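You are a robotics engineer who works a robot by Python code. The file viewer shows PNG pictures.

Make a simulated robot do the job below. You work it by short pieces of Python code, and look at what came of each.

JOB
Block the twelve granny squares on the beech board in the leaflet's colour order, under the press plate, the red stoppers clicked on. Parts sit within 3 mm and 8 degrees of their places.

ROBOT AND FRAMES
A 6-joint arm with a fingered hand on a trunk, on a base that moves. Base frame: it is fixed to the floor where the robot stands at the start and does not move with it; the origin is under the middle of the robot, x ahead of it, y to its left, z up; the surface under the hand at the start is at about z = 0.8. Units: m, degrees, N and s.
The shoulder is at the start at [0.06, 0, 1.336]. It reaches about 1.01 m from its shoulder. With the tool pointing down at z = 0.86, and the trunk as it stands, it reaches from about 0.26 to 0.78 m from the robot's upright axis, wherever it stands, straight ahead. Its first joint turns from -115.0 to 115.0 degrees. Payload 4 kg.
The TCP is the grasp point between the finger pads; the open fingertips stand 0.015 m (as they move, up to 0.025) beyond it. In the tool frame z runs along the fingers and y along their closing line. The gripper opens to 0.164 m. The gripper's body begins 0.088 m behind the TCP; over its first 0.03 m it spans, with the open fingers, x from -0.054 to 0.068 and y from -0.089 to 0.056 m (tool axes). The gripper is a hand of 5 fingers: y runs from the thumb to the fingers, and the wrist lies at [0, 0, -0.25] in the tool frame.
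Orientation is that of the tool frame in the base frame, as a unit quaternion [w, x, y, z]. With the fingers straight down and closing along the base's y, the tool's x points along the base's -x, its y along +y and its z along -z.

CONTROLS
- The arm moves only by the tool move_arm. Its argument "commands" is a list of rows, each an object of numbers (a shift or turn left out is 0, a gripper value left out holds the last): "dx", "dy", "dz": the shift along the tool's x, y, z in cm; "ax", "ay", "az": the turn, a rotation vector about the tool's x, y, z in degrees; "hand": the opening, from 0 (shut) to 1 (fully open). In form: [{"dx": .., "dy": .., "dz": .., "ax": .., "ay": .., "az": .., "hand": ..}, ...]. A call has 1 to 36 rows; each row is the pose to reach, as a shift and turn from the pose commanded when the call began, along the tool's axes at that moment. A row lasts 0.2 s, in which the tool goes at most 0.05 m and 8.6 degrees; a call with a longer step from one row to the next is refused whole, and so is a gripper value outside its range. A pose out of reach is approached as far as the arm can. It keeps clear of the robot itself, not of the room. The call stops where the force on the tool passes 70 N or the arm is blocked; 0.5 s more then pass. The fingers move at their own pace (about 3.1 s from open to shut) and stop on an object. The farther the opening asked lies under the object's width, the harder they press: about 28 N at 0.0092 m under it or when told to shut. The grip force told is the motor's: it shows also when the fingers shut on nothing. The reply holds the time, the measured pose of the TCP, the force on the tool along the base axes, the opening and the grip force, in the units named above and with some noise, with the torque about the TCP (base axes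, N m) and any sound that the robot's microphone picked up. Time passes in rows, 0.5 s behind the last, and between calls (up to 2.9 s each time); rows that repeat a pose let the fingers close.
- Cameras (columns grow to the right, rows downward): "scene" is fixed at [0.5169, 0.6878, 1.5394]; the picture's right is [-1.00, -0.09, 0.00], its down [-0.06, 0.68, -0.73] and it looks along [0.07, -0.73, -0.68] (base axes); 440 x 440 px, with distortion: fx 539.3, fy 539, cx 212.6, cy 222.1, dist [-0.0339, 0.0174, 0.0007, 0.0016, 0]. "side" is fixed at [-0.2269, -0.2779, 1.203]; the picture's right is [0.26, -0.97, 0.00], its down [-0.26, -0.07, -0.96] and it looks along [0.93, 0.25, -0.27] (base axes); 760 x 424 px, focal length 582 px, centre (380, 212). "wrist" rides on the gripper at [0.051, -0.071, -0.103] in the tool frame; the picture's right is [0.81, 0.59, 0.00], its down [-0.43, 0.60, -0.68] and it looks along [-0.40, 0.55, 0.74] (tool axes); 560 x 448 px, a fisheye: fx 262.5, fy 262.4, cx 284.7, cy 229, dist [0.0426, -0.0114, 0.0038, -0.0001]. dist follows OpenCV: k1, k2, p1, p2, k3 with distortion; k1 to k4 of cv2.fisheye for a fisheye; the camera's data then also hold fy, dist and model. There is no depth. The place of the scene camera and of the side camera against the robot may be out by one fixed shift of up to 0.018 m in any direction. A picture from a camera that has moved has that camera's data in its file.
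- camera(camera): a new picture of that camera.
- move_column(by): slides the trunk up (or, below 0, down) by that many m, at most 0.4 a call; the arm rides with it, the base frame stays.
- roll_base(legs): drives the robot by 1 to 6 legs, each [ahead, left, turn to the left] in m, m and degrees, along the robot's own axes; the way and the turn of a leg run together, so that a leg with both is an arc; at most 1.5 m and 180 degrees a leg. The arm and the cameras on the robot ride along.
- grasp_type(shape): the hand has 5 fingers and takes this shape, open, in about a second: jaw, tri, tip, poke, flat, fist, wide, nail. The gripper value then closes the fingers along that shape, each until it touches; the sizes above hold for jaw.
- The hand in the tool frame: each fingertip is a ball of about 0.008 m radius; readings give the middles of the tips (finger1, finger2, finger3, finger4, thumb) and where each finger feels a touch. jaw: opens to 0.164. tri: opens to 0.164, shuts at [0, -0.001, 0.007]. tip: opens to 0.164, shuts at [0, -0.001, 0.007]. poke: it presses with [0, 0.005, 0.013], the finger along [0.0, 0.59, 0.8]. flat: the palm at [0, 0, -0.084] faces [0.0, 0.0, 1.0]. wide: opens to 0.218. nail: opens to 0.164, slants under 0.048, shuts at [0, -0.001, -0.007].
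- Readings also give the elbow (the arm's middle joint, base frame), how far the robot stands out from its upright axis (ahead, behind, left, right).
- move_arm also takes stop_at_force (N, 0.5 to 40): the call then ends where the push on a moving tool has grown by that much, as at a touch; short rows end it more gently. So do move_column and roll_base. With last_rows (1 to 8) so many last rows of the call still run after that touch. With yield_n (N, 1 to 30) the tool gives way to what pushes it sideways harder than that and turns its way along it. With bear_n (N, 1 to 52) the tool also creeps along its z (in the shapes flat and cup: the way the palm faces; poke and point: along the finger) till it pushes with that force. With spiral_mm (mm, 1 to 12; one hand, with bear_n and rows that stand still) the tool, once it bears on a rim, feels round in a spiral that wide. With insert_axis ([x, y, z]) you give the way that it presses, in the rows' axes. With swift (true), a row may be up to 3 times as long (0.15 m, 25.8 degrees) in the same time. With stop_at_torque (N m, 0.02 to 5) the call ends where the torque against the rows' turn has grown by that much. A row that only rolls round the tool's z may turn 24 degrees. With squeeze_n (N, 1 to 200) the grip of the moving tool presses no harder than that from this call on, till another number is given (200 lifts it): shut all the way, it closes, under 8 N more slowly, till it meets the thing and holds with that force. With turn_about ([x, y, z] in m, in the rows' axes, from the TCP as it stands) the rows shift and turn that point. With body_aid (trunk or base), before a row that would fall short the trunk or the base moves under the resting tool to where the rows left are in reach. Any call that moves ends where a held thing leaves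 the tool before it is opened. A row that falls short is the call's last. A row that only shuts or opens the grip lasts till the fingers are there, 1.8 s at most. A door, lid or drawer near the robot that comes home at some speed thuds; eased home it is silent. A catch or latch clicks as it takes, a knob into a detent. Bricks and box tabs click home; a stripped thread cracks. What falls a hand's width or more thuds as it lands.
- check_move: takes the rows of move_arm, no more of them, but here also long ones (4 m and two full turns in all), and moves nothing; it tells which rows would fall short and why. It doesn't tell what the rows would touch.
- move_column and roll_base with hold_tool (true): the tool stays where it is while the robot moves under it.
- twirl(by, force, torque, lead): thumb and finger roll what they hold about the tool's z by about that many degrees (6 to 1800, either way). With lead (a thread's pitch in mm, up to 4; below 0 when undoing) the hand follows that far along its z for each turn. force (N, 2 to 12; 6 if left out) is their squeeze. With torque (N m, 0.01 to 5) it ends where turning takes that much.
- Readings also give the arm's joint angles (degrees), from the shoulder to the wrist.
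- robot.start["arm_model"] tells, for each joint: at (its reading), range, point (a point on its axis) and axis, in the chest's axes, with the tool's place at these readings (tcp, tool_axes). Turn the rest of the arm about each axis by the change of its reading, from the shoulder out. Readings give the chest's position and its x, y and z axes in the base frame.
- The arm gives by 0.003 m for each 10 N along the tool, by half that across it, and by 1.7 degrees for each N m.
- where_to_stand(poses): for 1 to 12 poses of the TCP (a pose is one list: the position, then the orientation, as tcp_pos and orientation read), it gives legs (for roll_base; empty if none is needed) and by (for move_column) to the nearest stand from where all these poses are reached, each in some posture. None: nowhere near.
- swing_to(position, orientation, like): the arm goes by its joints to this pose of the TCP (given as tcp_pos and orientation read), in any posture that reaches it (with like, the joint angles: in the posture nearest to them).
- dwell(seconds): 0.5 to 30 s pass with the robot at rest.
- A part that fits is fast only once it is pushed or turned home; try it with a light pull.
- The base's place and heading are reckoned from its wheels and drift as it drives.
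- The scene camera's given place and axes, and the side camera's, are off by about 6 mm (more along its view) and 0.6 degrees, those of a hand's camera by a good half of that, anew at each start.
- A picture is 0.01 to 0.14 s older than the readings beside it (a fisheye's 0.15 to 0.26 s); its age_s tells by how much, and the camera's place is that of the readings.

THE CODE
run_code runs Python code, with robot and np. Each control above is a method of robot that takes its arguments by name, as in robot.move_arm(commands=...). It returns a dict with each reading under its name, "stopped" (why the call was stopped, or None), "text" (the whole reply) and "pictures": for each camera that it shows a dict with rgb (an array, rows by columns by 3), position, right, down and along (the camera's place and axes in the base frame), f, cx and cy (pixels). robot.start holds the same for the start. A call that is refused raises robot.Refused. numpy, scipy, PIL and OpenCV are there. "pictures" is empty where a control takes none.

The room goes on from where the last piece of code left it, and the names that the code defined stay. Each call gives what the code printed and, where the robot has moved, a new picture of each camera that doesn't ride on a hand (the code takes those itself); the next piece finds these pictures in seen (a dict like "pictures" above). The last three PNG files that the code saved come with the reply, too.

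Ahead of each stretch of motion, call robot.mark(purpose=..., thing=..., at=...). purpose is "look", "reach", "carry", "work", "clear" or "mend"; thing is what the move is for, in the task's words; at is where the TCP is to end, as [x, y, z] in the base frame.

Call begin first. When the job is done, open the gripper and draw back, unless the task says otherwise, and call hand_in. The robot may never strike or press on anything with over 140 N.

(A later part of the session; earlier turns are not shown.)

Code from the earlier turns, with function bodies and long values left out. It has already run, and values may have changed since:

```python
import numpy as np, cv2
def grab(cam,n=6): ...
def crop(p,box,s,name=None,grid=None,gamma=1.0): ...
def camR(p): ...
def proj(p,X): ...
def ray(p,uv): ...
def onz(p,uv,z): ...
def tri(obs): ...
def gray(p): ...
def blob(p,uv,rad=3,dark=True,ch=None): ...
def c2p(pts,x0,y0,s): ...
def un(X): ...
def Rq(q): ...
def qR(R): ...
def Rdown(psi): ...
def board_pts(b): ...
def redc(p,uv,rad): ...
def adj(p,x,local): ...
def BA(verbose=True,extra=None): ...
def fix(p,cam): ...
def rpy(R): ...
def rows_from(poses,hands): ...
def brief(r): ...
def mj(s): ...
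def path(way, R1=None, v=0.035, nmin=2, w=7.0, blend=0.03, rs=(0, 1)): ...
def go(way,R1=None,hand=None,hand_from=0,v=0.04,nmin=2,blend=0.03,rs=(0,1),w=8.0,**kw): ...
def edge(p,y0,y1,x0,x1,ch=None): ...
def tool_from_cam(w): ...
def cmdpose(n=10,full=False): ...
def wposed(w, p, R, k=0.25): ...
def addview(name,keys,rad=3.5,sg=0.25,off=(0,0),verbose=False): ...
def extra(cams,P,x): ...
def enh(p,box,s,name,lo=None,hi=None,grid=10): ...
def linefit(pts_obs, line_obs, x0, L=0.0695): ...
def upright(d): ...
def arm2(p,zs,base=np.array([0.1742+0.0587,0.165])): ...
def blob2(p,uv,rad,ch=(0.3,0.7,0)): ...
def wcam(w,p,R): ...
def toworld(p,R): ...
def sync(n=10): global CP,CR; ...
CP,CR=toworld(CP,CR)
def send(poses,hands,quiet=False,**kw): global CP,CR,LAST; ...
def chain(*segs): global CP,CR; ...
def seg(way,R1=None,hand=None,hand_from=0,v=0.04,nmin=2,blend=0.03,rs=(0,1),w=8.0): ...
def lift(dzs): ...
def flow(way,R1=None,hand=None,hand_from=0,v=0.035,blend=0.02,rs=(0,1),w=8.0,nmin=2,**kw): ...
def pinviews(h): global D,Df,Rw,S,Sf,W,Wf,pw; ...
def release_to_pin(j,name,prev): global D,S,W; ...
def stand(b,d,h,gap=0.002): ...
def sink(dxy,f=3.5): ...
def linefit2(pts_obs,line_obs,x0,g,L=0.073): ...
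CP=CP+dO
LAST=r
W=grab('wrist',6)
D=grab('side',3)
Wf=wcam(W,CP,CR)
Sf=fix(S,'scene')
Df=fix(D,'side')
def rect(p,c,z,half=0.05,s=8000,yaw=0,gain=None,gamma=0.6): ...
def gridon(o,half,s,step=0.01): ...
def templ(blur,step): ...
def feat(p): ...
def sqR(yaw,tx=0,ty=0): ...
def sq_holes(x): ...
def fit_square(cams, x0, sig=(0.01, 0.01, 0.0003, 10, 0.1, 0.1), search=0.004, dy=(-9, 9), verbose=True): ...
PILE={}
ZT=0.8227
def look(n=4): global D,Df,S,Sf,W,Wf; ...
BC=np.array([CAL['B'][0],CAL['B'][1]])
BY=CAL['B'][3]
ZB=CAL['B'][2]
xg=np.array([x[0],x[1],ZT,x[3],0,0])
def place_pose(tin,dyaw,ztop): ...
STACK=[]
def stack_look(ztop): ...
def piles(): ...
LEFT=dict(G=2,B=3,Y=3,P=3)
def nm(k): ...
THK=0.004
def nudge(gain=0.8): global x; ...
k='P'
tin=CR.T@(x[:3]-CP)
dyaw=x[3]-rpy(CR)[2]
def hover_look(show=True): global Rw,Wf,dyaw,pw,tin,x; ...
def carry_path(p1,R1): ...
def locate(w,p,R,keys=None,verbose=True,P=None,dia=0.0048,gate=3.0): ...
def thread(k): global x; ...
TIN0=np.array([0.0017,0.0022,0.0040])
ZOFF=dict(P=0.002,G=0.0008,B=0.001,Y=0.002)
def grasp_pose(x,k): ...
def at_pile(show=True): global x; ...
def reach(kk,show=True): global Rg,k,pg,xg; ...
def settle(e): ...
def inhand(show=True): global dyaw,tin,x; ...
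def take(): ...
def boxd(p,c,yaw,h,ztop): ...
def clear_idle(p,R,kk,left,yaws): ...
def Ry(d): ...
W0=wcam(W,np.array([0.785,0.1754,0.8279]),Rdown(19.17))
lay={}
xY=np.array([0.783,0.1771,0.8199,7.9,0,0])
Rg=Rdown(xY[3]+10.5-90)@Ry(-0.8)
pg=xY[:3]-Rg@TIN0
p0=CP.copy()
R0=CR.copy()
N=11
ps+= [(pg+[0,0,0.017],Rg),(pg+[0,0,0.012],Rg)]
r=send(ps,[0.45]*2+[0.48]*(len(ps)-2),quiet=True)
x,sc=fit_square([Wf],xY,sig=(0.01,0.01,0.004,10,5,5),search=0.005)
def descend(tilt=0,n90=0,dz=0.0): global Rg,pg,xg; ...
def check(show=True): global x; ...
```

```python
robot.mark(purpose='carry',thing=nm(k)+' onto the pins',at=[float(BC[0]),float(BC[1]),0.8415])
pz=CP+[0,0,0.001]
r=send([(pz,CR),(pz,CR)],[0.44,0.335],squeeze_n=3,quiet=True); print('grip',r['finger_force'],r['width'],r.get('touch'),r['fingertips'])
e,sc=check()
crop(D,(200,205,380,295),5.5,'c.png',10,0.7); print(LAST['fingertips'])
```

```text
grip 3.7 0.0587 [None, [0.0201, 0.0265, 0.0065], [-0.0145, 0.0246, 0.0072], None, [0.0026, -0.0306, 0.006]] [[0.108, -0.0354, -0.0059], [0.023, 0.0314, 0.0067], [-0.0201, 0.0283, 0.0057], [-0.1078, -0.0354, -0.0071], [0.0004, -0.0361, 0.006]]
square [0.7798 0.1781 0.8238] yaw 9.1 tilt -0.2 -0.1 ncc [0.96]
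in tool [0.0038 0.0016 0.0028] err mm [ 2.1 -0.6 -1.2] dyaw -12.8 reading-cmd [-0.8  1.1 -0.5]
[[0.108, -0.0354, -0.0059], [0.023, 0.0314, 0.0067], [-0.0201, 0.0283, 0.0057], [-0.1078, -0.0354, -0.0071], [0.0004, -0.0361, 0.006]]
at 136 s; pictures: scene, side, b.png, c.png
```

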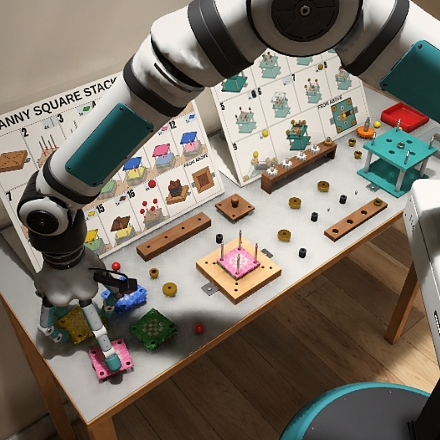

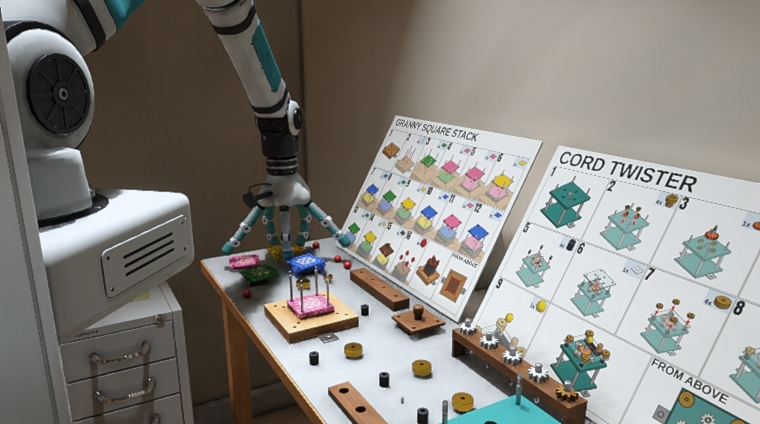

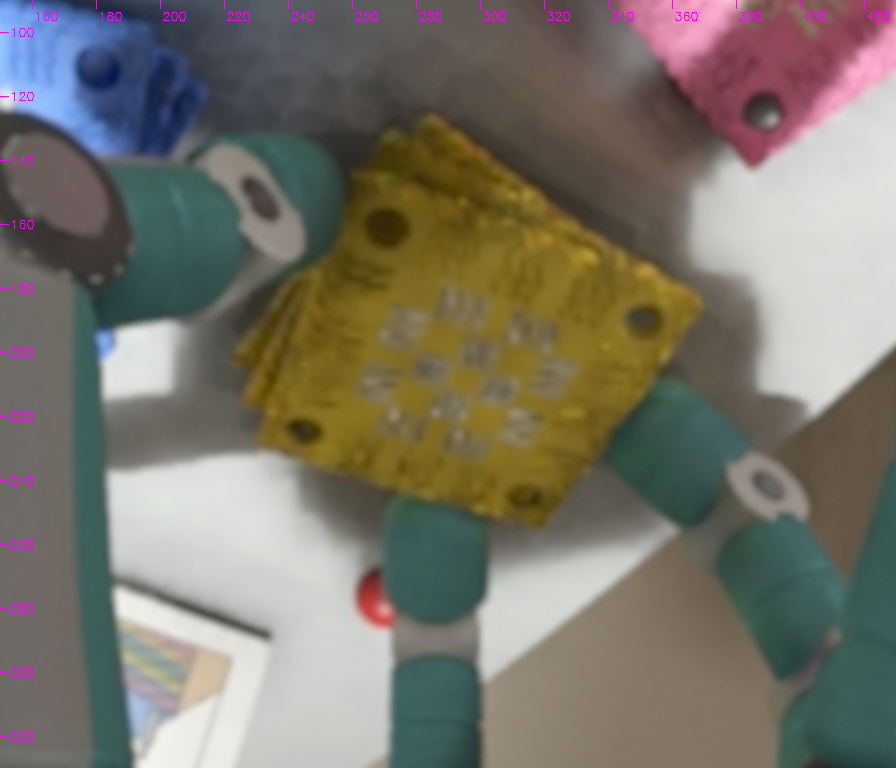

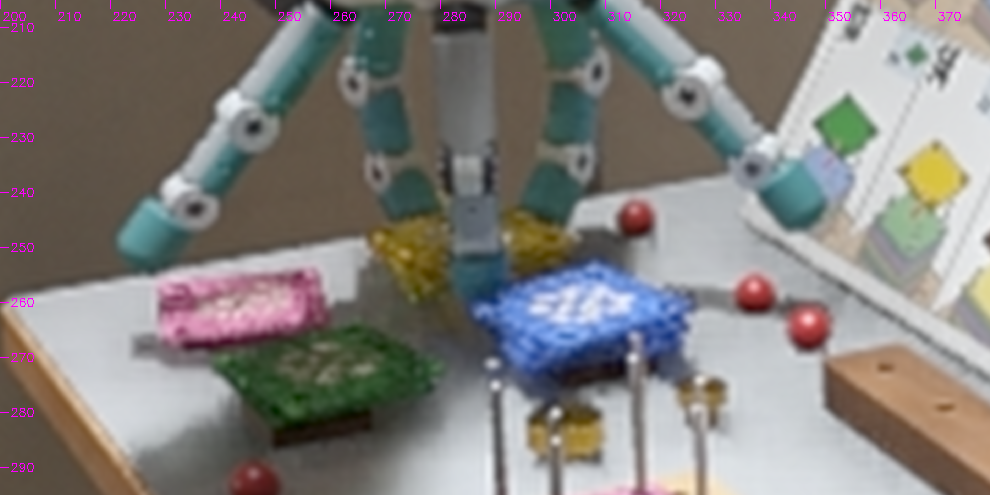

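```python
r=go([CP+[0,0,0.03]],v=0.016,quiet=True); print('lifted',r['finger_force'],r['width'],r.get('touch'),r['stopped'],r['fingertips'])
print(inhand())
```

```text
lifted 3.4 0.0586 [None, [0.0192, 0.0262, 0.0058], [-0.0137, 0.0252, 0.006], None, [0.0029, -0.031, 0.007]] None [[0.1011, -0.0326, -0.0018], [0.0219, 0.0311, 0.0057], [-0.0201, 0.0283, 0.0057], [-0.1017, -0.0329, -0.0022], [0.0004, -0.0361, 0.006]]
square [0.7797 0.1783 0.8538] yaw -80.5 tilt 0.4 -1.0 ncc [0.96]
in tool [0.0041 0.0016 0.0028] dyaw -12.5
0.96
at 137 s; pictures: scene, side, a.png, b.png
```

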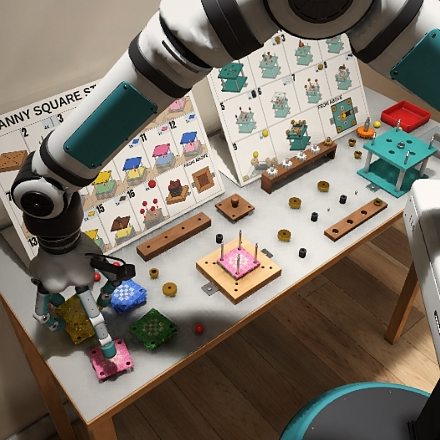

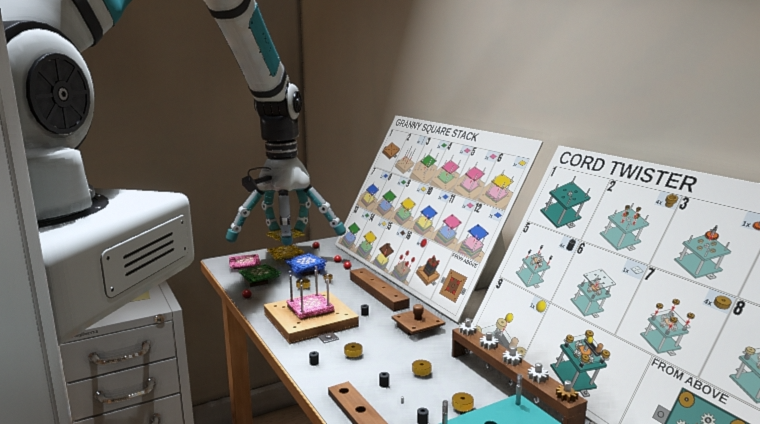

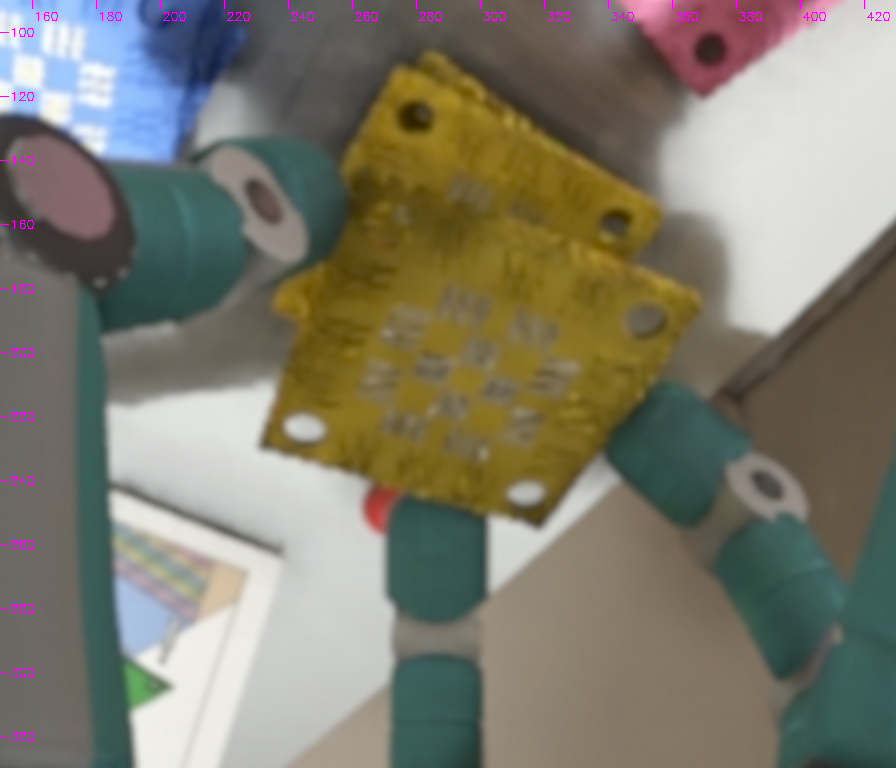

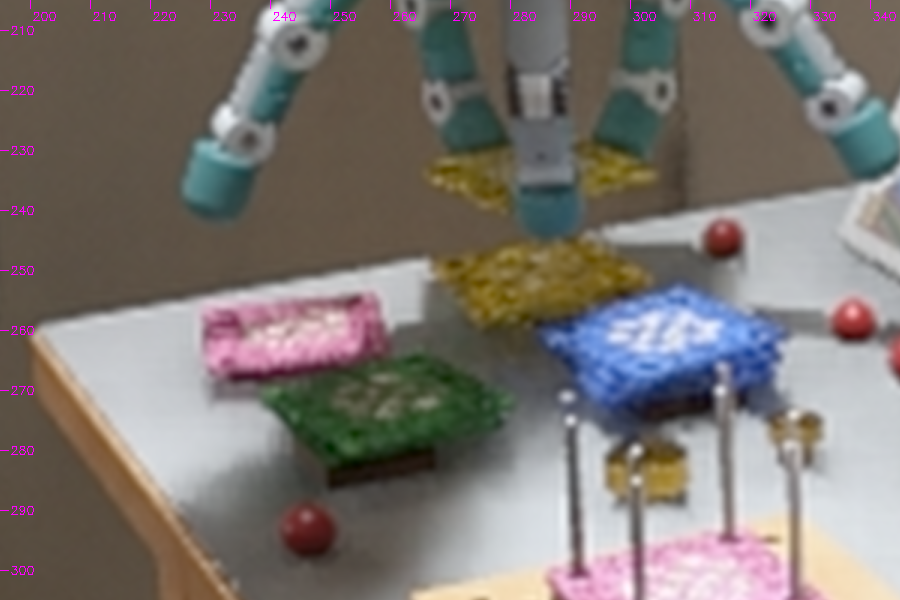

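```python
def carry():
    p1,R1=place_pose(tin,dyaw,0.890); ps=carry_path(p1,R1); r=send(ps,[None]*len(ps),quiet=True); print(len(ps),r['force'],r['finger_force'],r['stopped'])
    return hover_look()
print(carry())
```

```text
35 [-0.5, -0.1, 0.5] 3.3 None
locate n 4 dp mm [0.2 0.4 0. ] rot [-0.01 -0.01  0.48] rms px 0.48
square [0.5328 0.0323 0.8888] yaw -0.7 tilt 0.8 0.7 ncc [0.96]
square [0.5322 0.0308 0.8908] yaw -1.1 tilt -0.8 0.6 ncc [0.96, 0.67]
in tool [0.0037 0.0023 0.004 ] dyaw -12.6 off centre mm [0.4018 1.1563] yaw off 0.34
0.96
at 144 s; pictures: scene, side, a.png
```

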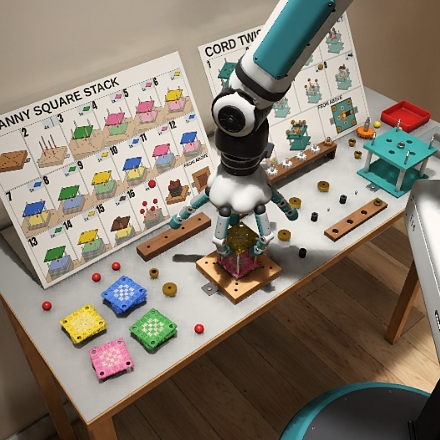

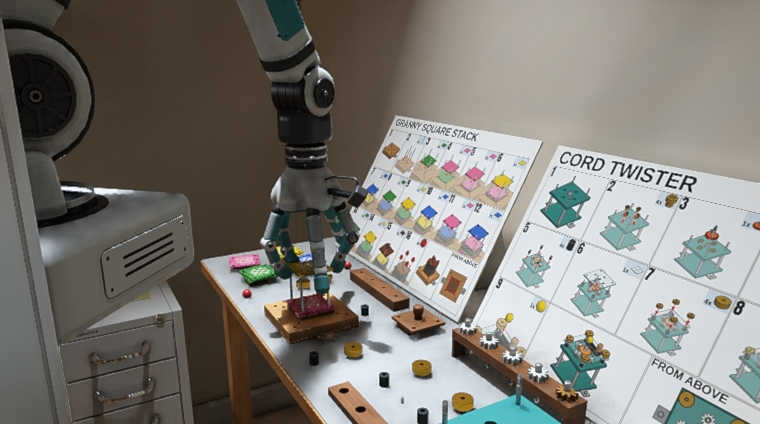

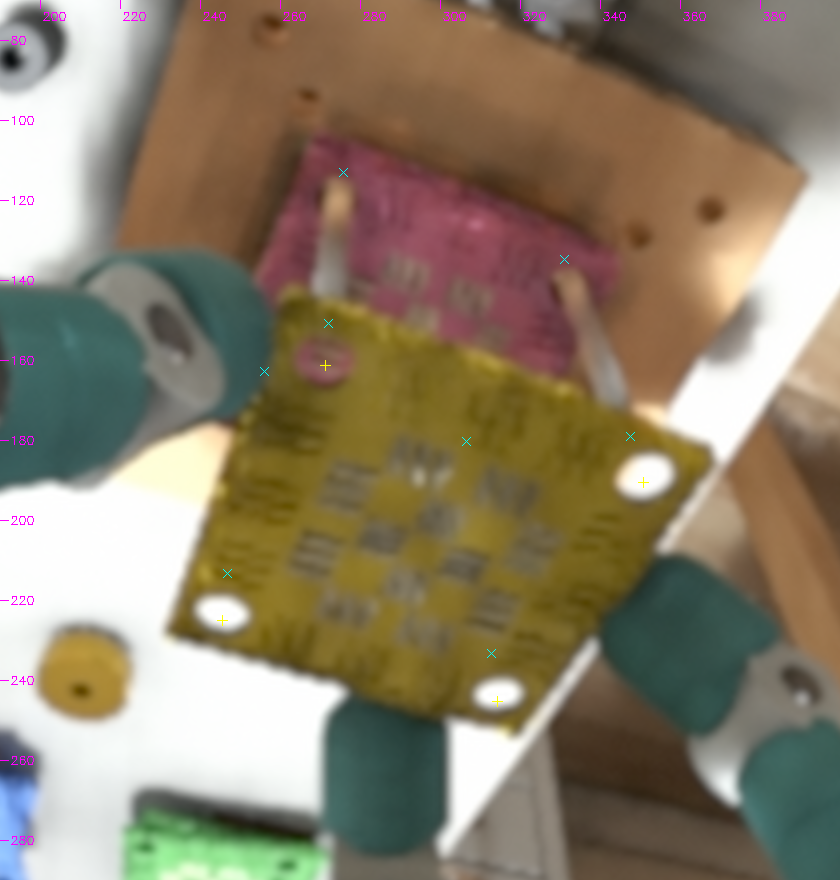

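```python
tin=np.array([0.0039,0.0019,0.0033]); thread('Y')
```

```text
threaded: force [-0.1, -0.7, -0.8] grip 3.5
square [0.5324 0.0313 0.8697] yaw -1.2 tilt 0.6 0.5 ncc [0.96]
down: force [0.9, 0.5, -0.6] grip 2.8 z 0.8416529744881295
square [0.5313 0.0286 0.8374] yaw -1.4 tilt -0.8 0.1 ncc [0.46, 0.32]
  stack: off mm [-1.1 -2.5] yaw off -0.3 top over board 17.8 mm
G 2 [0.6633 0.1777 0.8187] yaw 9.7 [0.96]
B 3 [0.7244 0.1136 0.8227] yaw 12.8 [0.96]
Y 2 [0.7792 0.1788 0.8187] yaw 2.8 [0.9]
P 1 [0.7198 0.2375 0.8147] yaw -14.3 [0.95]
at 149 s; pictures: scene, side, a.png, b.png
```

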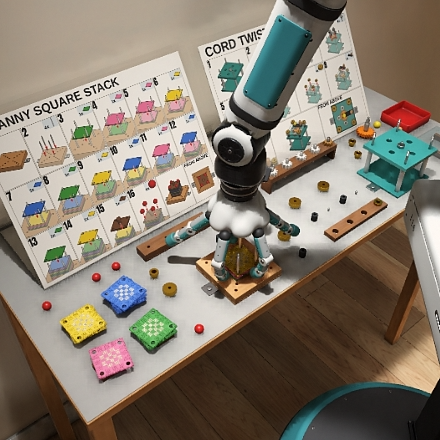

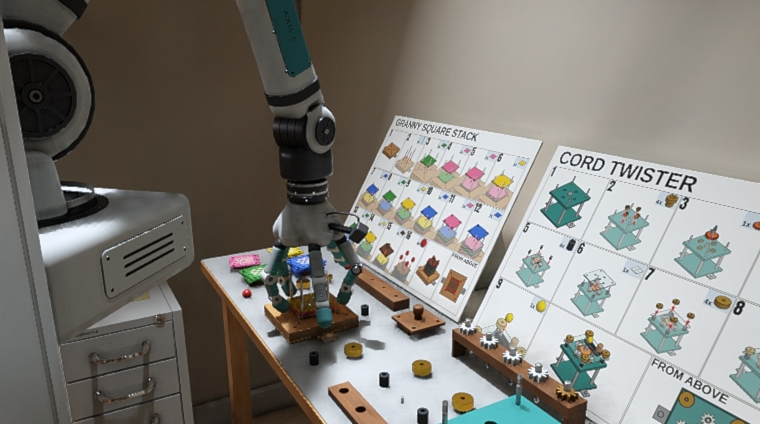

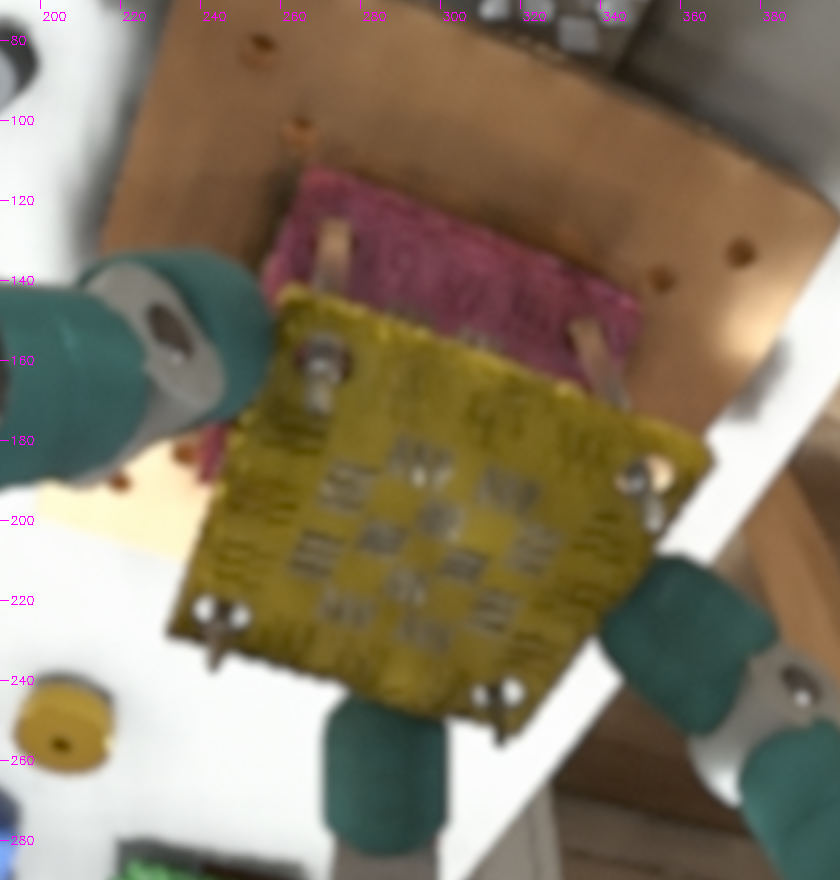

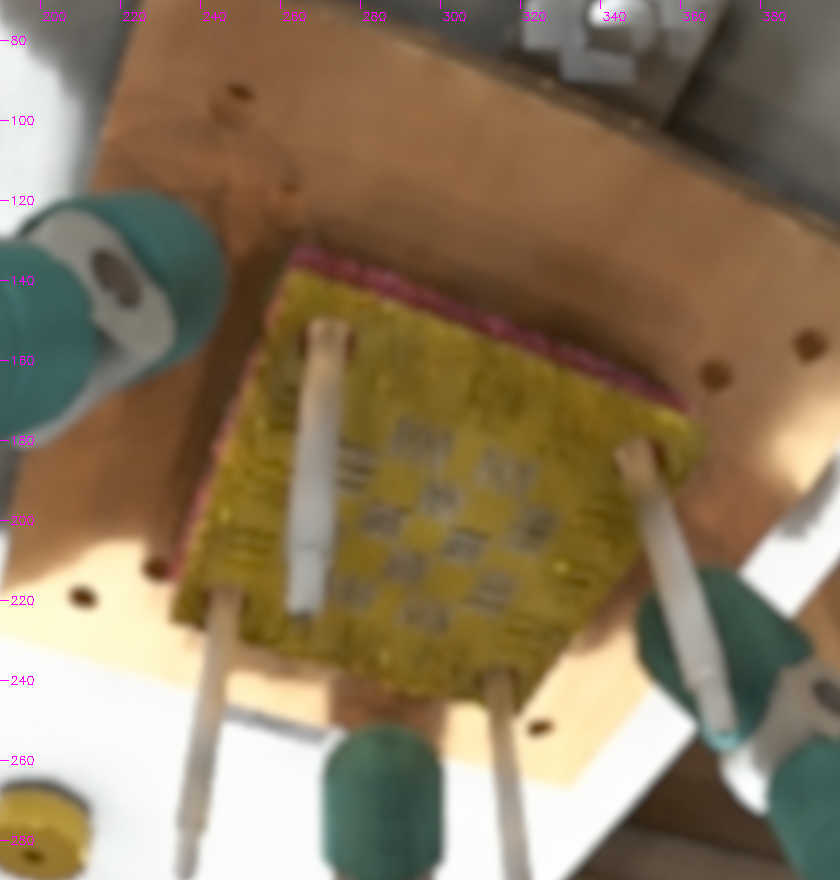

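```python
def reach2(kk,tilt=0,n90=0,hand=0.47,dz=0.0):
    global xg,pg,Rg,k,x
    k=kk
    xg=PILE[k].copy(); xg[2]=ZT-THK*(3-LEFT[k]); xg[4:]=0
    Rg=Rdown(xg[3]+11+90*n90)@Ry(tilt); pg=xg[:3]-Rg@TIN0
    zc=max(0.922,CP[2]+0.03)
    ps=path([[*CP[:2],zc],[*(CP[:2]+0.45*(pg[:2]-CP[:2])),zc-0.004],pg+[0,0,0.05],pg+[0,0,0.012]],Rg,v=0.04,blend=0.022,rs=(0.22,0.8))
    robot.mark(purpose='reach',thing=nm(k),at=[float(v) for v in pg])
    r=send(ps,[hand]*len(ps),quiet=True); print(nm(k),len(ps),'force',r['force'],r['stopped'])
    look(5)
    xs,sc=fit_square([Sf,Df],[*BC,ZB+THK*len(STACK),BY,0,0],sig=(0.01,0.01,0.004,10,3,3),search=0.002,dy=(-3,3),verbose=False)
    print('stack',len(STACK),'off mm',np.round((xs[:2]-BC)*1000,1),'yaw off %.1f'%(xs[3]-BY),'top over board %.1f'%((xs[2]-ZB)*1000),'tilt',np.round(xs[4:],1),sc); STACK[-1]=xs
    crop(D,(260,255,365,345),8,'c.png',10,0.8)
    x,sc=fit_square([Wf],xg,sig=(0.01,0.01,0.004,10,0.7,0.7),search=0.004)
    assert sc[0]>0.85 and np.linalg.norm(x[:3]-xg[:3])<0.006
    return descend(tilt,n90,dz)
e,sc=reach2('B',tilt=-0.8,hand=0.48,dz=0.0005)
```

```text
first blue granny square 12 force [-1.2, 0.2, -0.2] None
stack 4 off mm [-0.3 -1.1] yaw off 0.3 top over board 15.5 tilt [ 0.8 -2.4] [0.75, 0.58]
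square [0.7257 0.1143 0.82  ] yaw 12.9 tilt 0.5 -0.1 ncc [0.97]
down [-0.7, -0.1, -0.7] 3
square [0.7244 0.1148 0.8242] yaw 12.8 tilt 0.5 -0.3 ncc [0.96]
in tool [0.0026 0.0032 0.0003] err mm [ 0.9  1.  -3.7] dyaw -11.1 reading-cmd [-0.4 -1.2 -0.1]
at 152 s; pictures: scene, side, c.png, b.png
```

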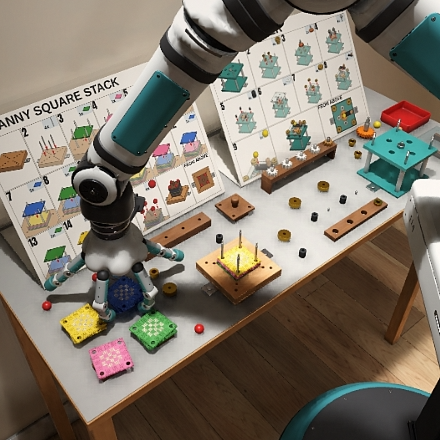

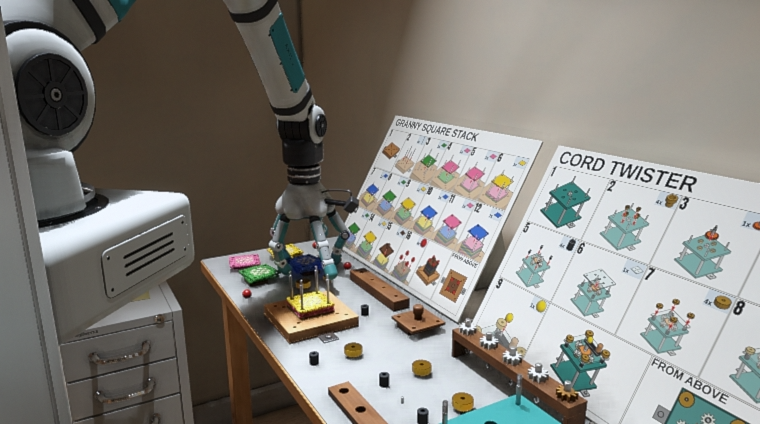

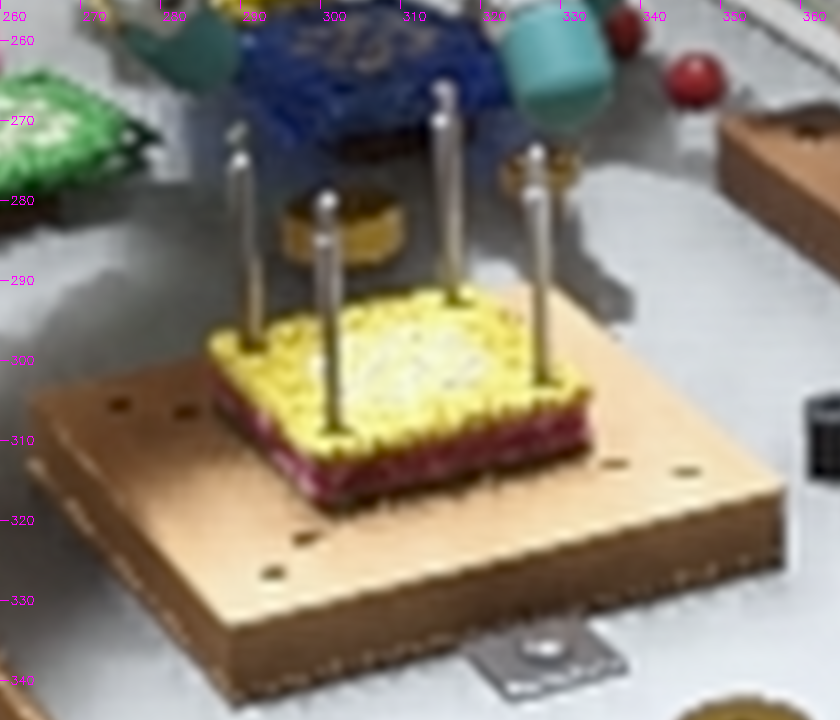

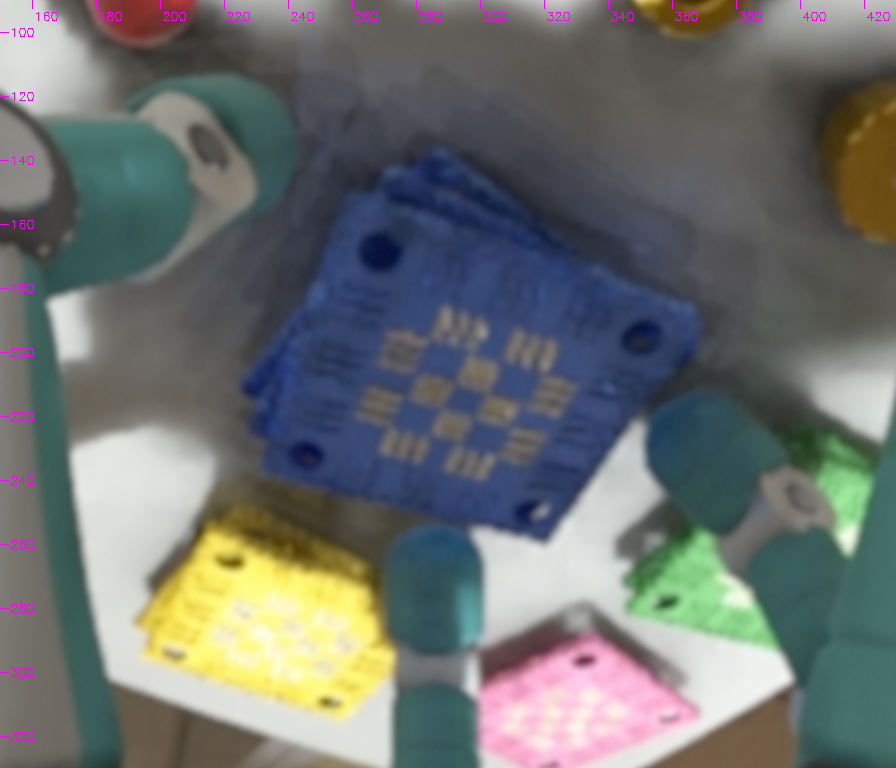

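```python
pg=x[:3]-Rg@(TIN0+[0,0,0.0007]); xg=x.copy(); xg[4:]=0
r=send([(pg,Rg)],[None],quiet=True)
e,sc=check(); print(W['age_s'] if 'age_s' in W else W.keys())
```

```text
square [0.7246 0.1147 0.8243] yaw 12.2 tilt 0.5 -0.7 ncc [0.96]
in tool [0.0016 0.0021 0.0046] err mm [-0.1 -0.1  0.6] dyaw -11.7 reading-cmd [ 0.9  1.5 -0.4]
0.21
at 153 s; pictures: scene, side, b.png
```

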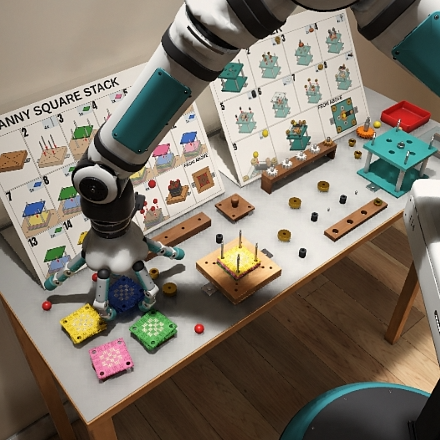

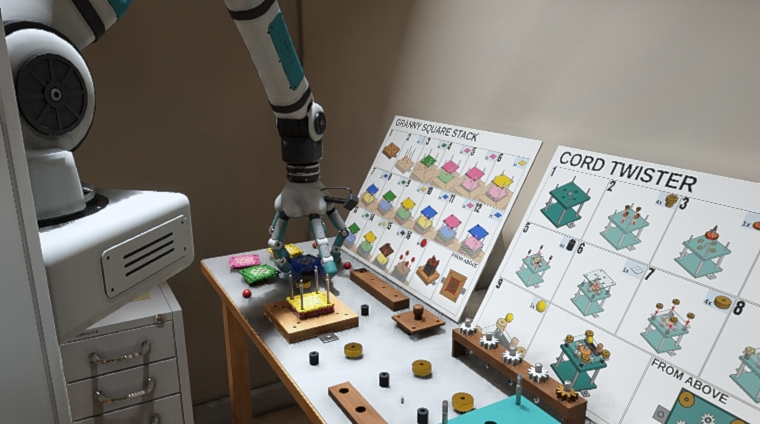

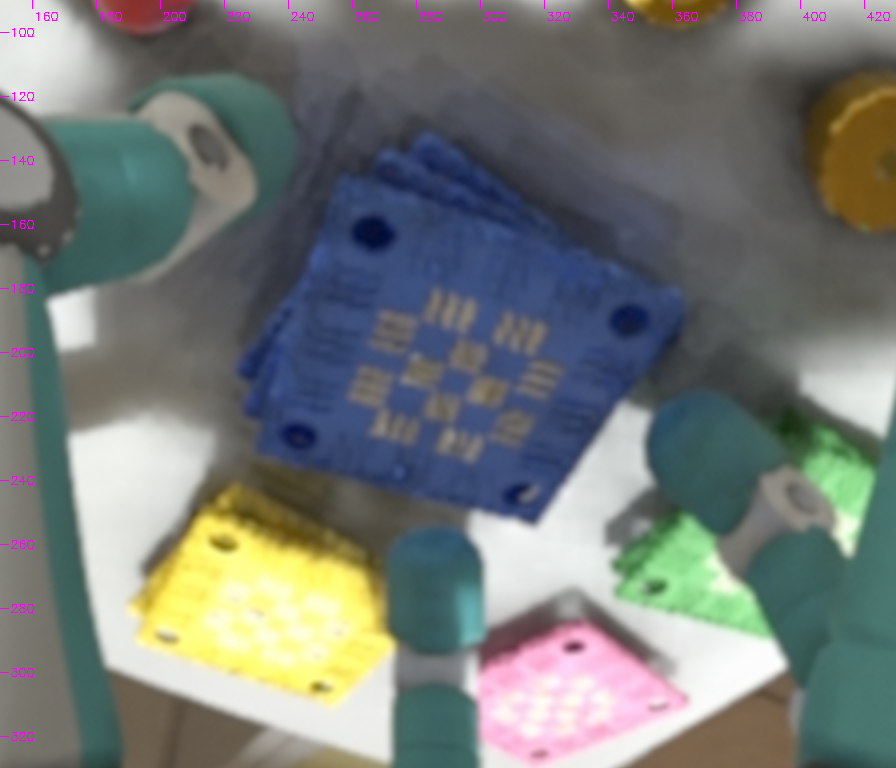

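```python
print(take())
```

```text
grip 2.7 0.0593 [None, [0.019, 0.0258, 0.0073], [-0.0167, 0.0258, 0.0073], None, [0.0038, -0.0319, 0.0061]]
lifted 2.4 0.0594 [None, [0.019, 0.0247, 0.0057], [-0.0164, 0.0251, 0.0057], None, [0.0033, -0.0315, 0.0061]] None
square [0.7241 0.1133 0.8553] yaw 11.1 tilt -0.2 -0.6 ncc [0.96]
in tool [0.0026 0.0009 0.0036] dyaw -12.8
0.96
at 156 s; pictures: scene, side, a.png, b.png
```

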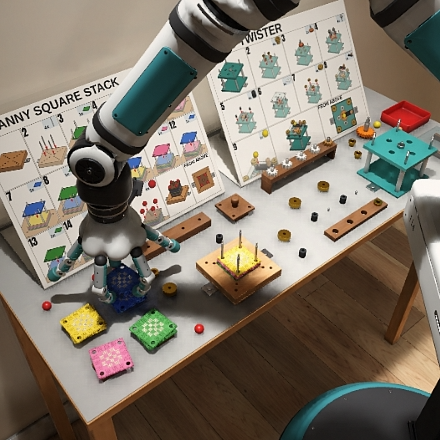

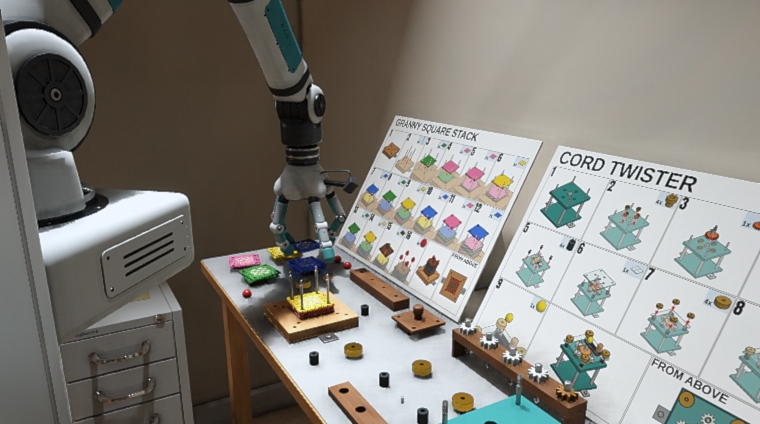

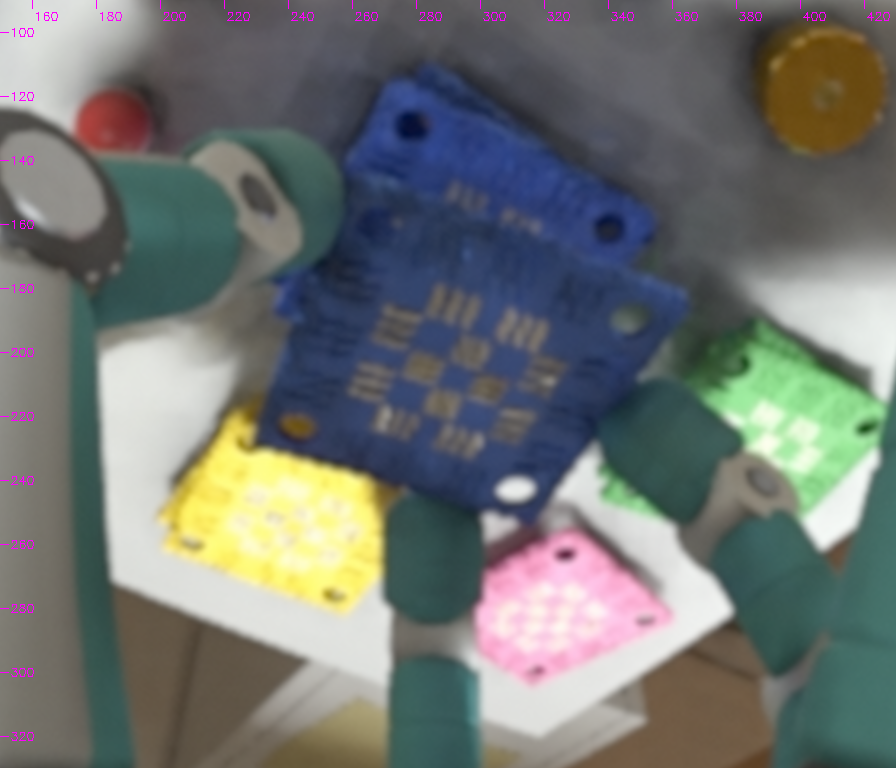

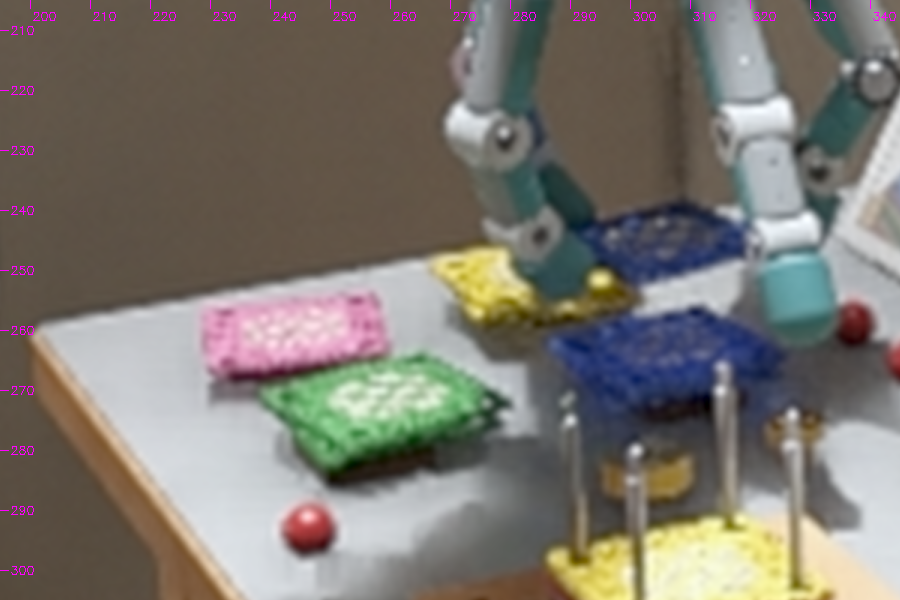

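```python
def tail(ps):
    (pa,Ra),(pb,Rb)=ps[-2],ps[-1]
    return ps[:-1]+[(pb+0.3*(pa-pb),Rb),(pb+0.06*(pa-pb),Rb),(pb,Rb)]
def carry():
    global tin
    t0=tin.copy()
    p1,R1=place_pose(tin,dyaw,0.890); ps=tail(carry_path(p1,R1)); r=send(ps,[None]*len(ps),quiet=True); print(len(ps),r['force'],r['finger_force'],r['stopped'])
    sc=hover_look()
    if np.linalg.norm(tin-t0)<0.002: tin=0.5*(tin+t0)
    return sc
print(carry())
```

```text
12 [-0.4, -0.8, 0.8] 2.9 None
locate: too few
square [0.5323 0.0311 0.89  ] yaw -1.0 tilt -0.4 0.3 ncc [0.95]
square [0.5326 0.0318 0.8891] yaw -1.0 tilt 0.1 -0.0 ncc [0.95, 0.91]
in tool [0.0023 0.0016 0.0046] dyaw -12.8 off centre mm [0.2226 0.7138] yaw off 0.04
0.95
at 159 s; pictures: scene, side, a.png
```

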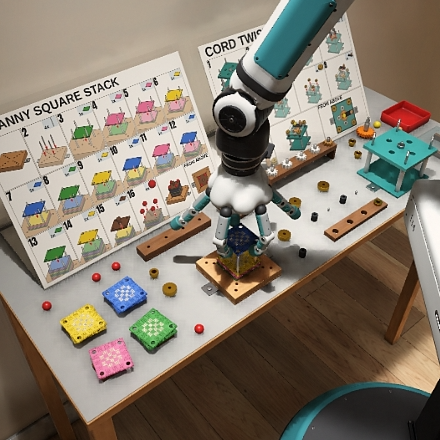

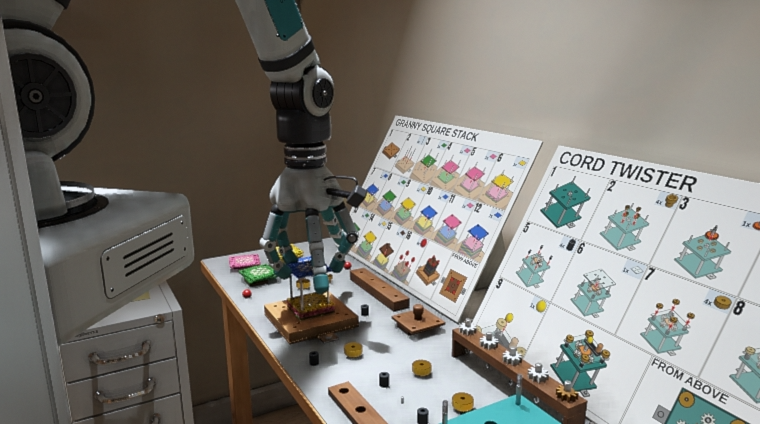

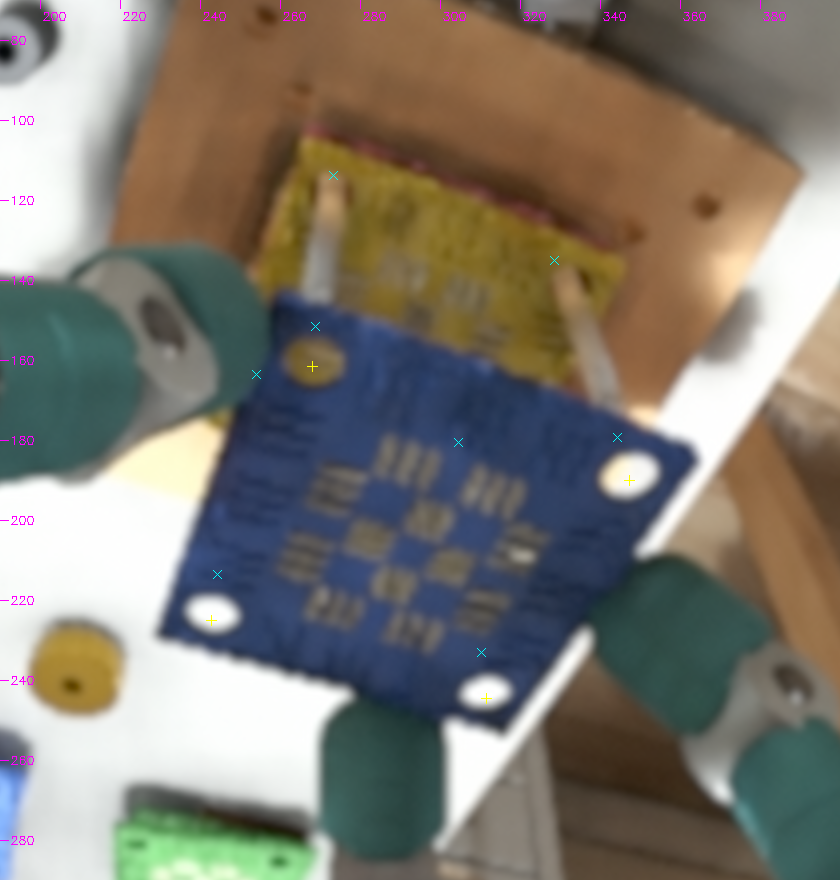

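```python
thread('B')
ZOFF.update(G=0.0013,B=0.0018,Y=0.0008,P=0.0013)
def reach3(kk,tilt=0,n90=0,hand=0.46,dy=11):
    global xg,pg,Rg,k,x
    k=kk
    xg=PILE[k].copy(); xg[2]=ZT-THK*(3-LEFT[k])+ZOFF[k]; xg[4:]=0
    Rg=Rdown(xg[3]+dy+90*n90)@Ry(tilt); pg=xg[:3]-Rg@TIN0
    zc=max(0.922,CP[2]+0.03)
    ps=tail(path([[*CP[:2],zc],[*(CP[:2]+0.45*(pg[:2]-CP[:2])),zc-0.004],pg+[0,0,0.055],pg],Rg,v=0.036,blend=0.022,rs=(0.22,0.8)))
    robot.mark(purpose='reach',thing=nm(k),at=[float(v) for v in pg])
    r=send(ps,[hand]*len(ps),quiet=True); print(nm(k),len(ps),'force',r['force'],r['stopped'])
    e=check()
    xs,sc=fit_square([Sf,Df],[*BC,ZB+THK*len(STACK),BY,0,0],sig=(0.01,0.01,0.004,10,3,3),search=0.002,dy=(-3,3),verbose=False)
    print('stack',len(STACK),'off mm',np.round((xs[:2]-BC)*1000,1),'yaw off %.1f'%(xs[3]-BY),'top over board %.1f'%((xs[2]-ZB)*1000),'tilt',np.round(xs[4:],1),sc); STACK[-1]=xs
    crop(D,(260,255,365,345),8,'c.png',10,0.8)
    return e
e,sc=reach3('G',tilt=0.5)
```

```text
threaded: force [0.6, 0.5, -0.1] grip 2.8
square [0.5322 0.0309 0.8709] yaw -1.0 tilt -0.3 0.2 ncc [0.94]
down: force [-0.7, -0.6, 0.1] grip 2.4 z 0.8453109217304603
square [0.5322 0.0314 0.8389] yaw -1.2 tilt 0.9 -0.9 ncc [0.69, 0.67]
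  stack: off mm [-0.2  0.3] yaw off -0.1 top over board 19.3 mm
G 2 [0.6633 0.1777 0.8187] yaw 9.7 [0.96]
B 2 [0.7238 0.1122 0.8187] yaw 4.6 [0.95]
Y 2 [0.7792 0.1788 0.8187] yaw 2.7 [0.9]
P 1 [0.7198 0.2375 0.8147] yaw -14.3 [0.95]
second green granny square 16 force [-0.8, -0.6, -0.8] None
square [0.6636 0.1768 0.8192] yaw 9.8 tilt 0.1 0.5 ncc [0.95]
in tool [0.0017 0.0013 0.0048] err mm [-0.  -0.9  0.8] dyaw -10.8 reading-cmd [0.1 0.9 0. ]
stack 5 off mm [-0.8  0.9] yaw off 0.3 top over board 19.7 tilt [-0.2 -0.7] [0.78, 0.79]
at 166 s; pictures: scene, side, a.png, b.png, c.png
```

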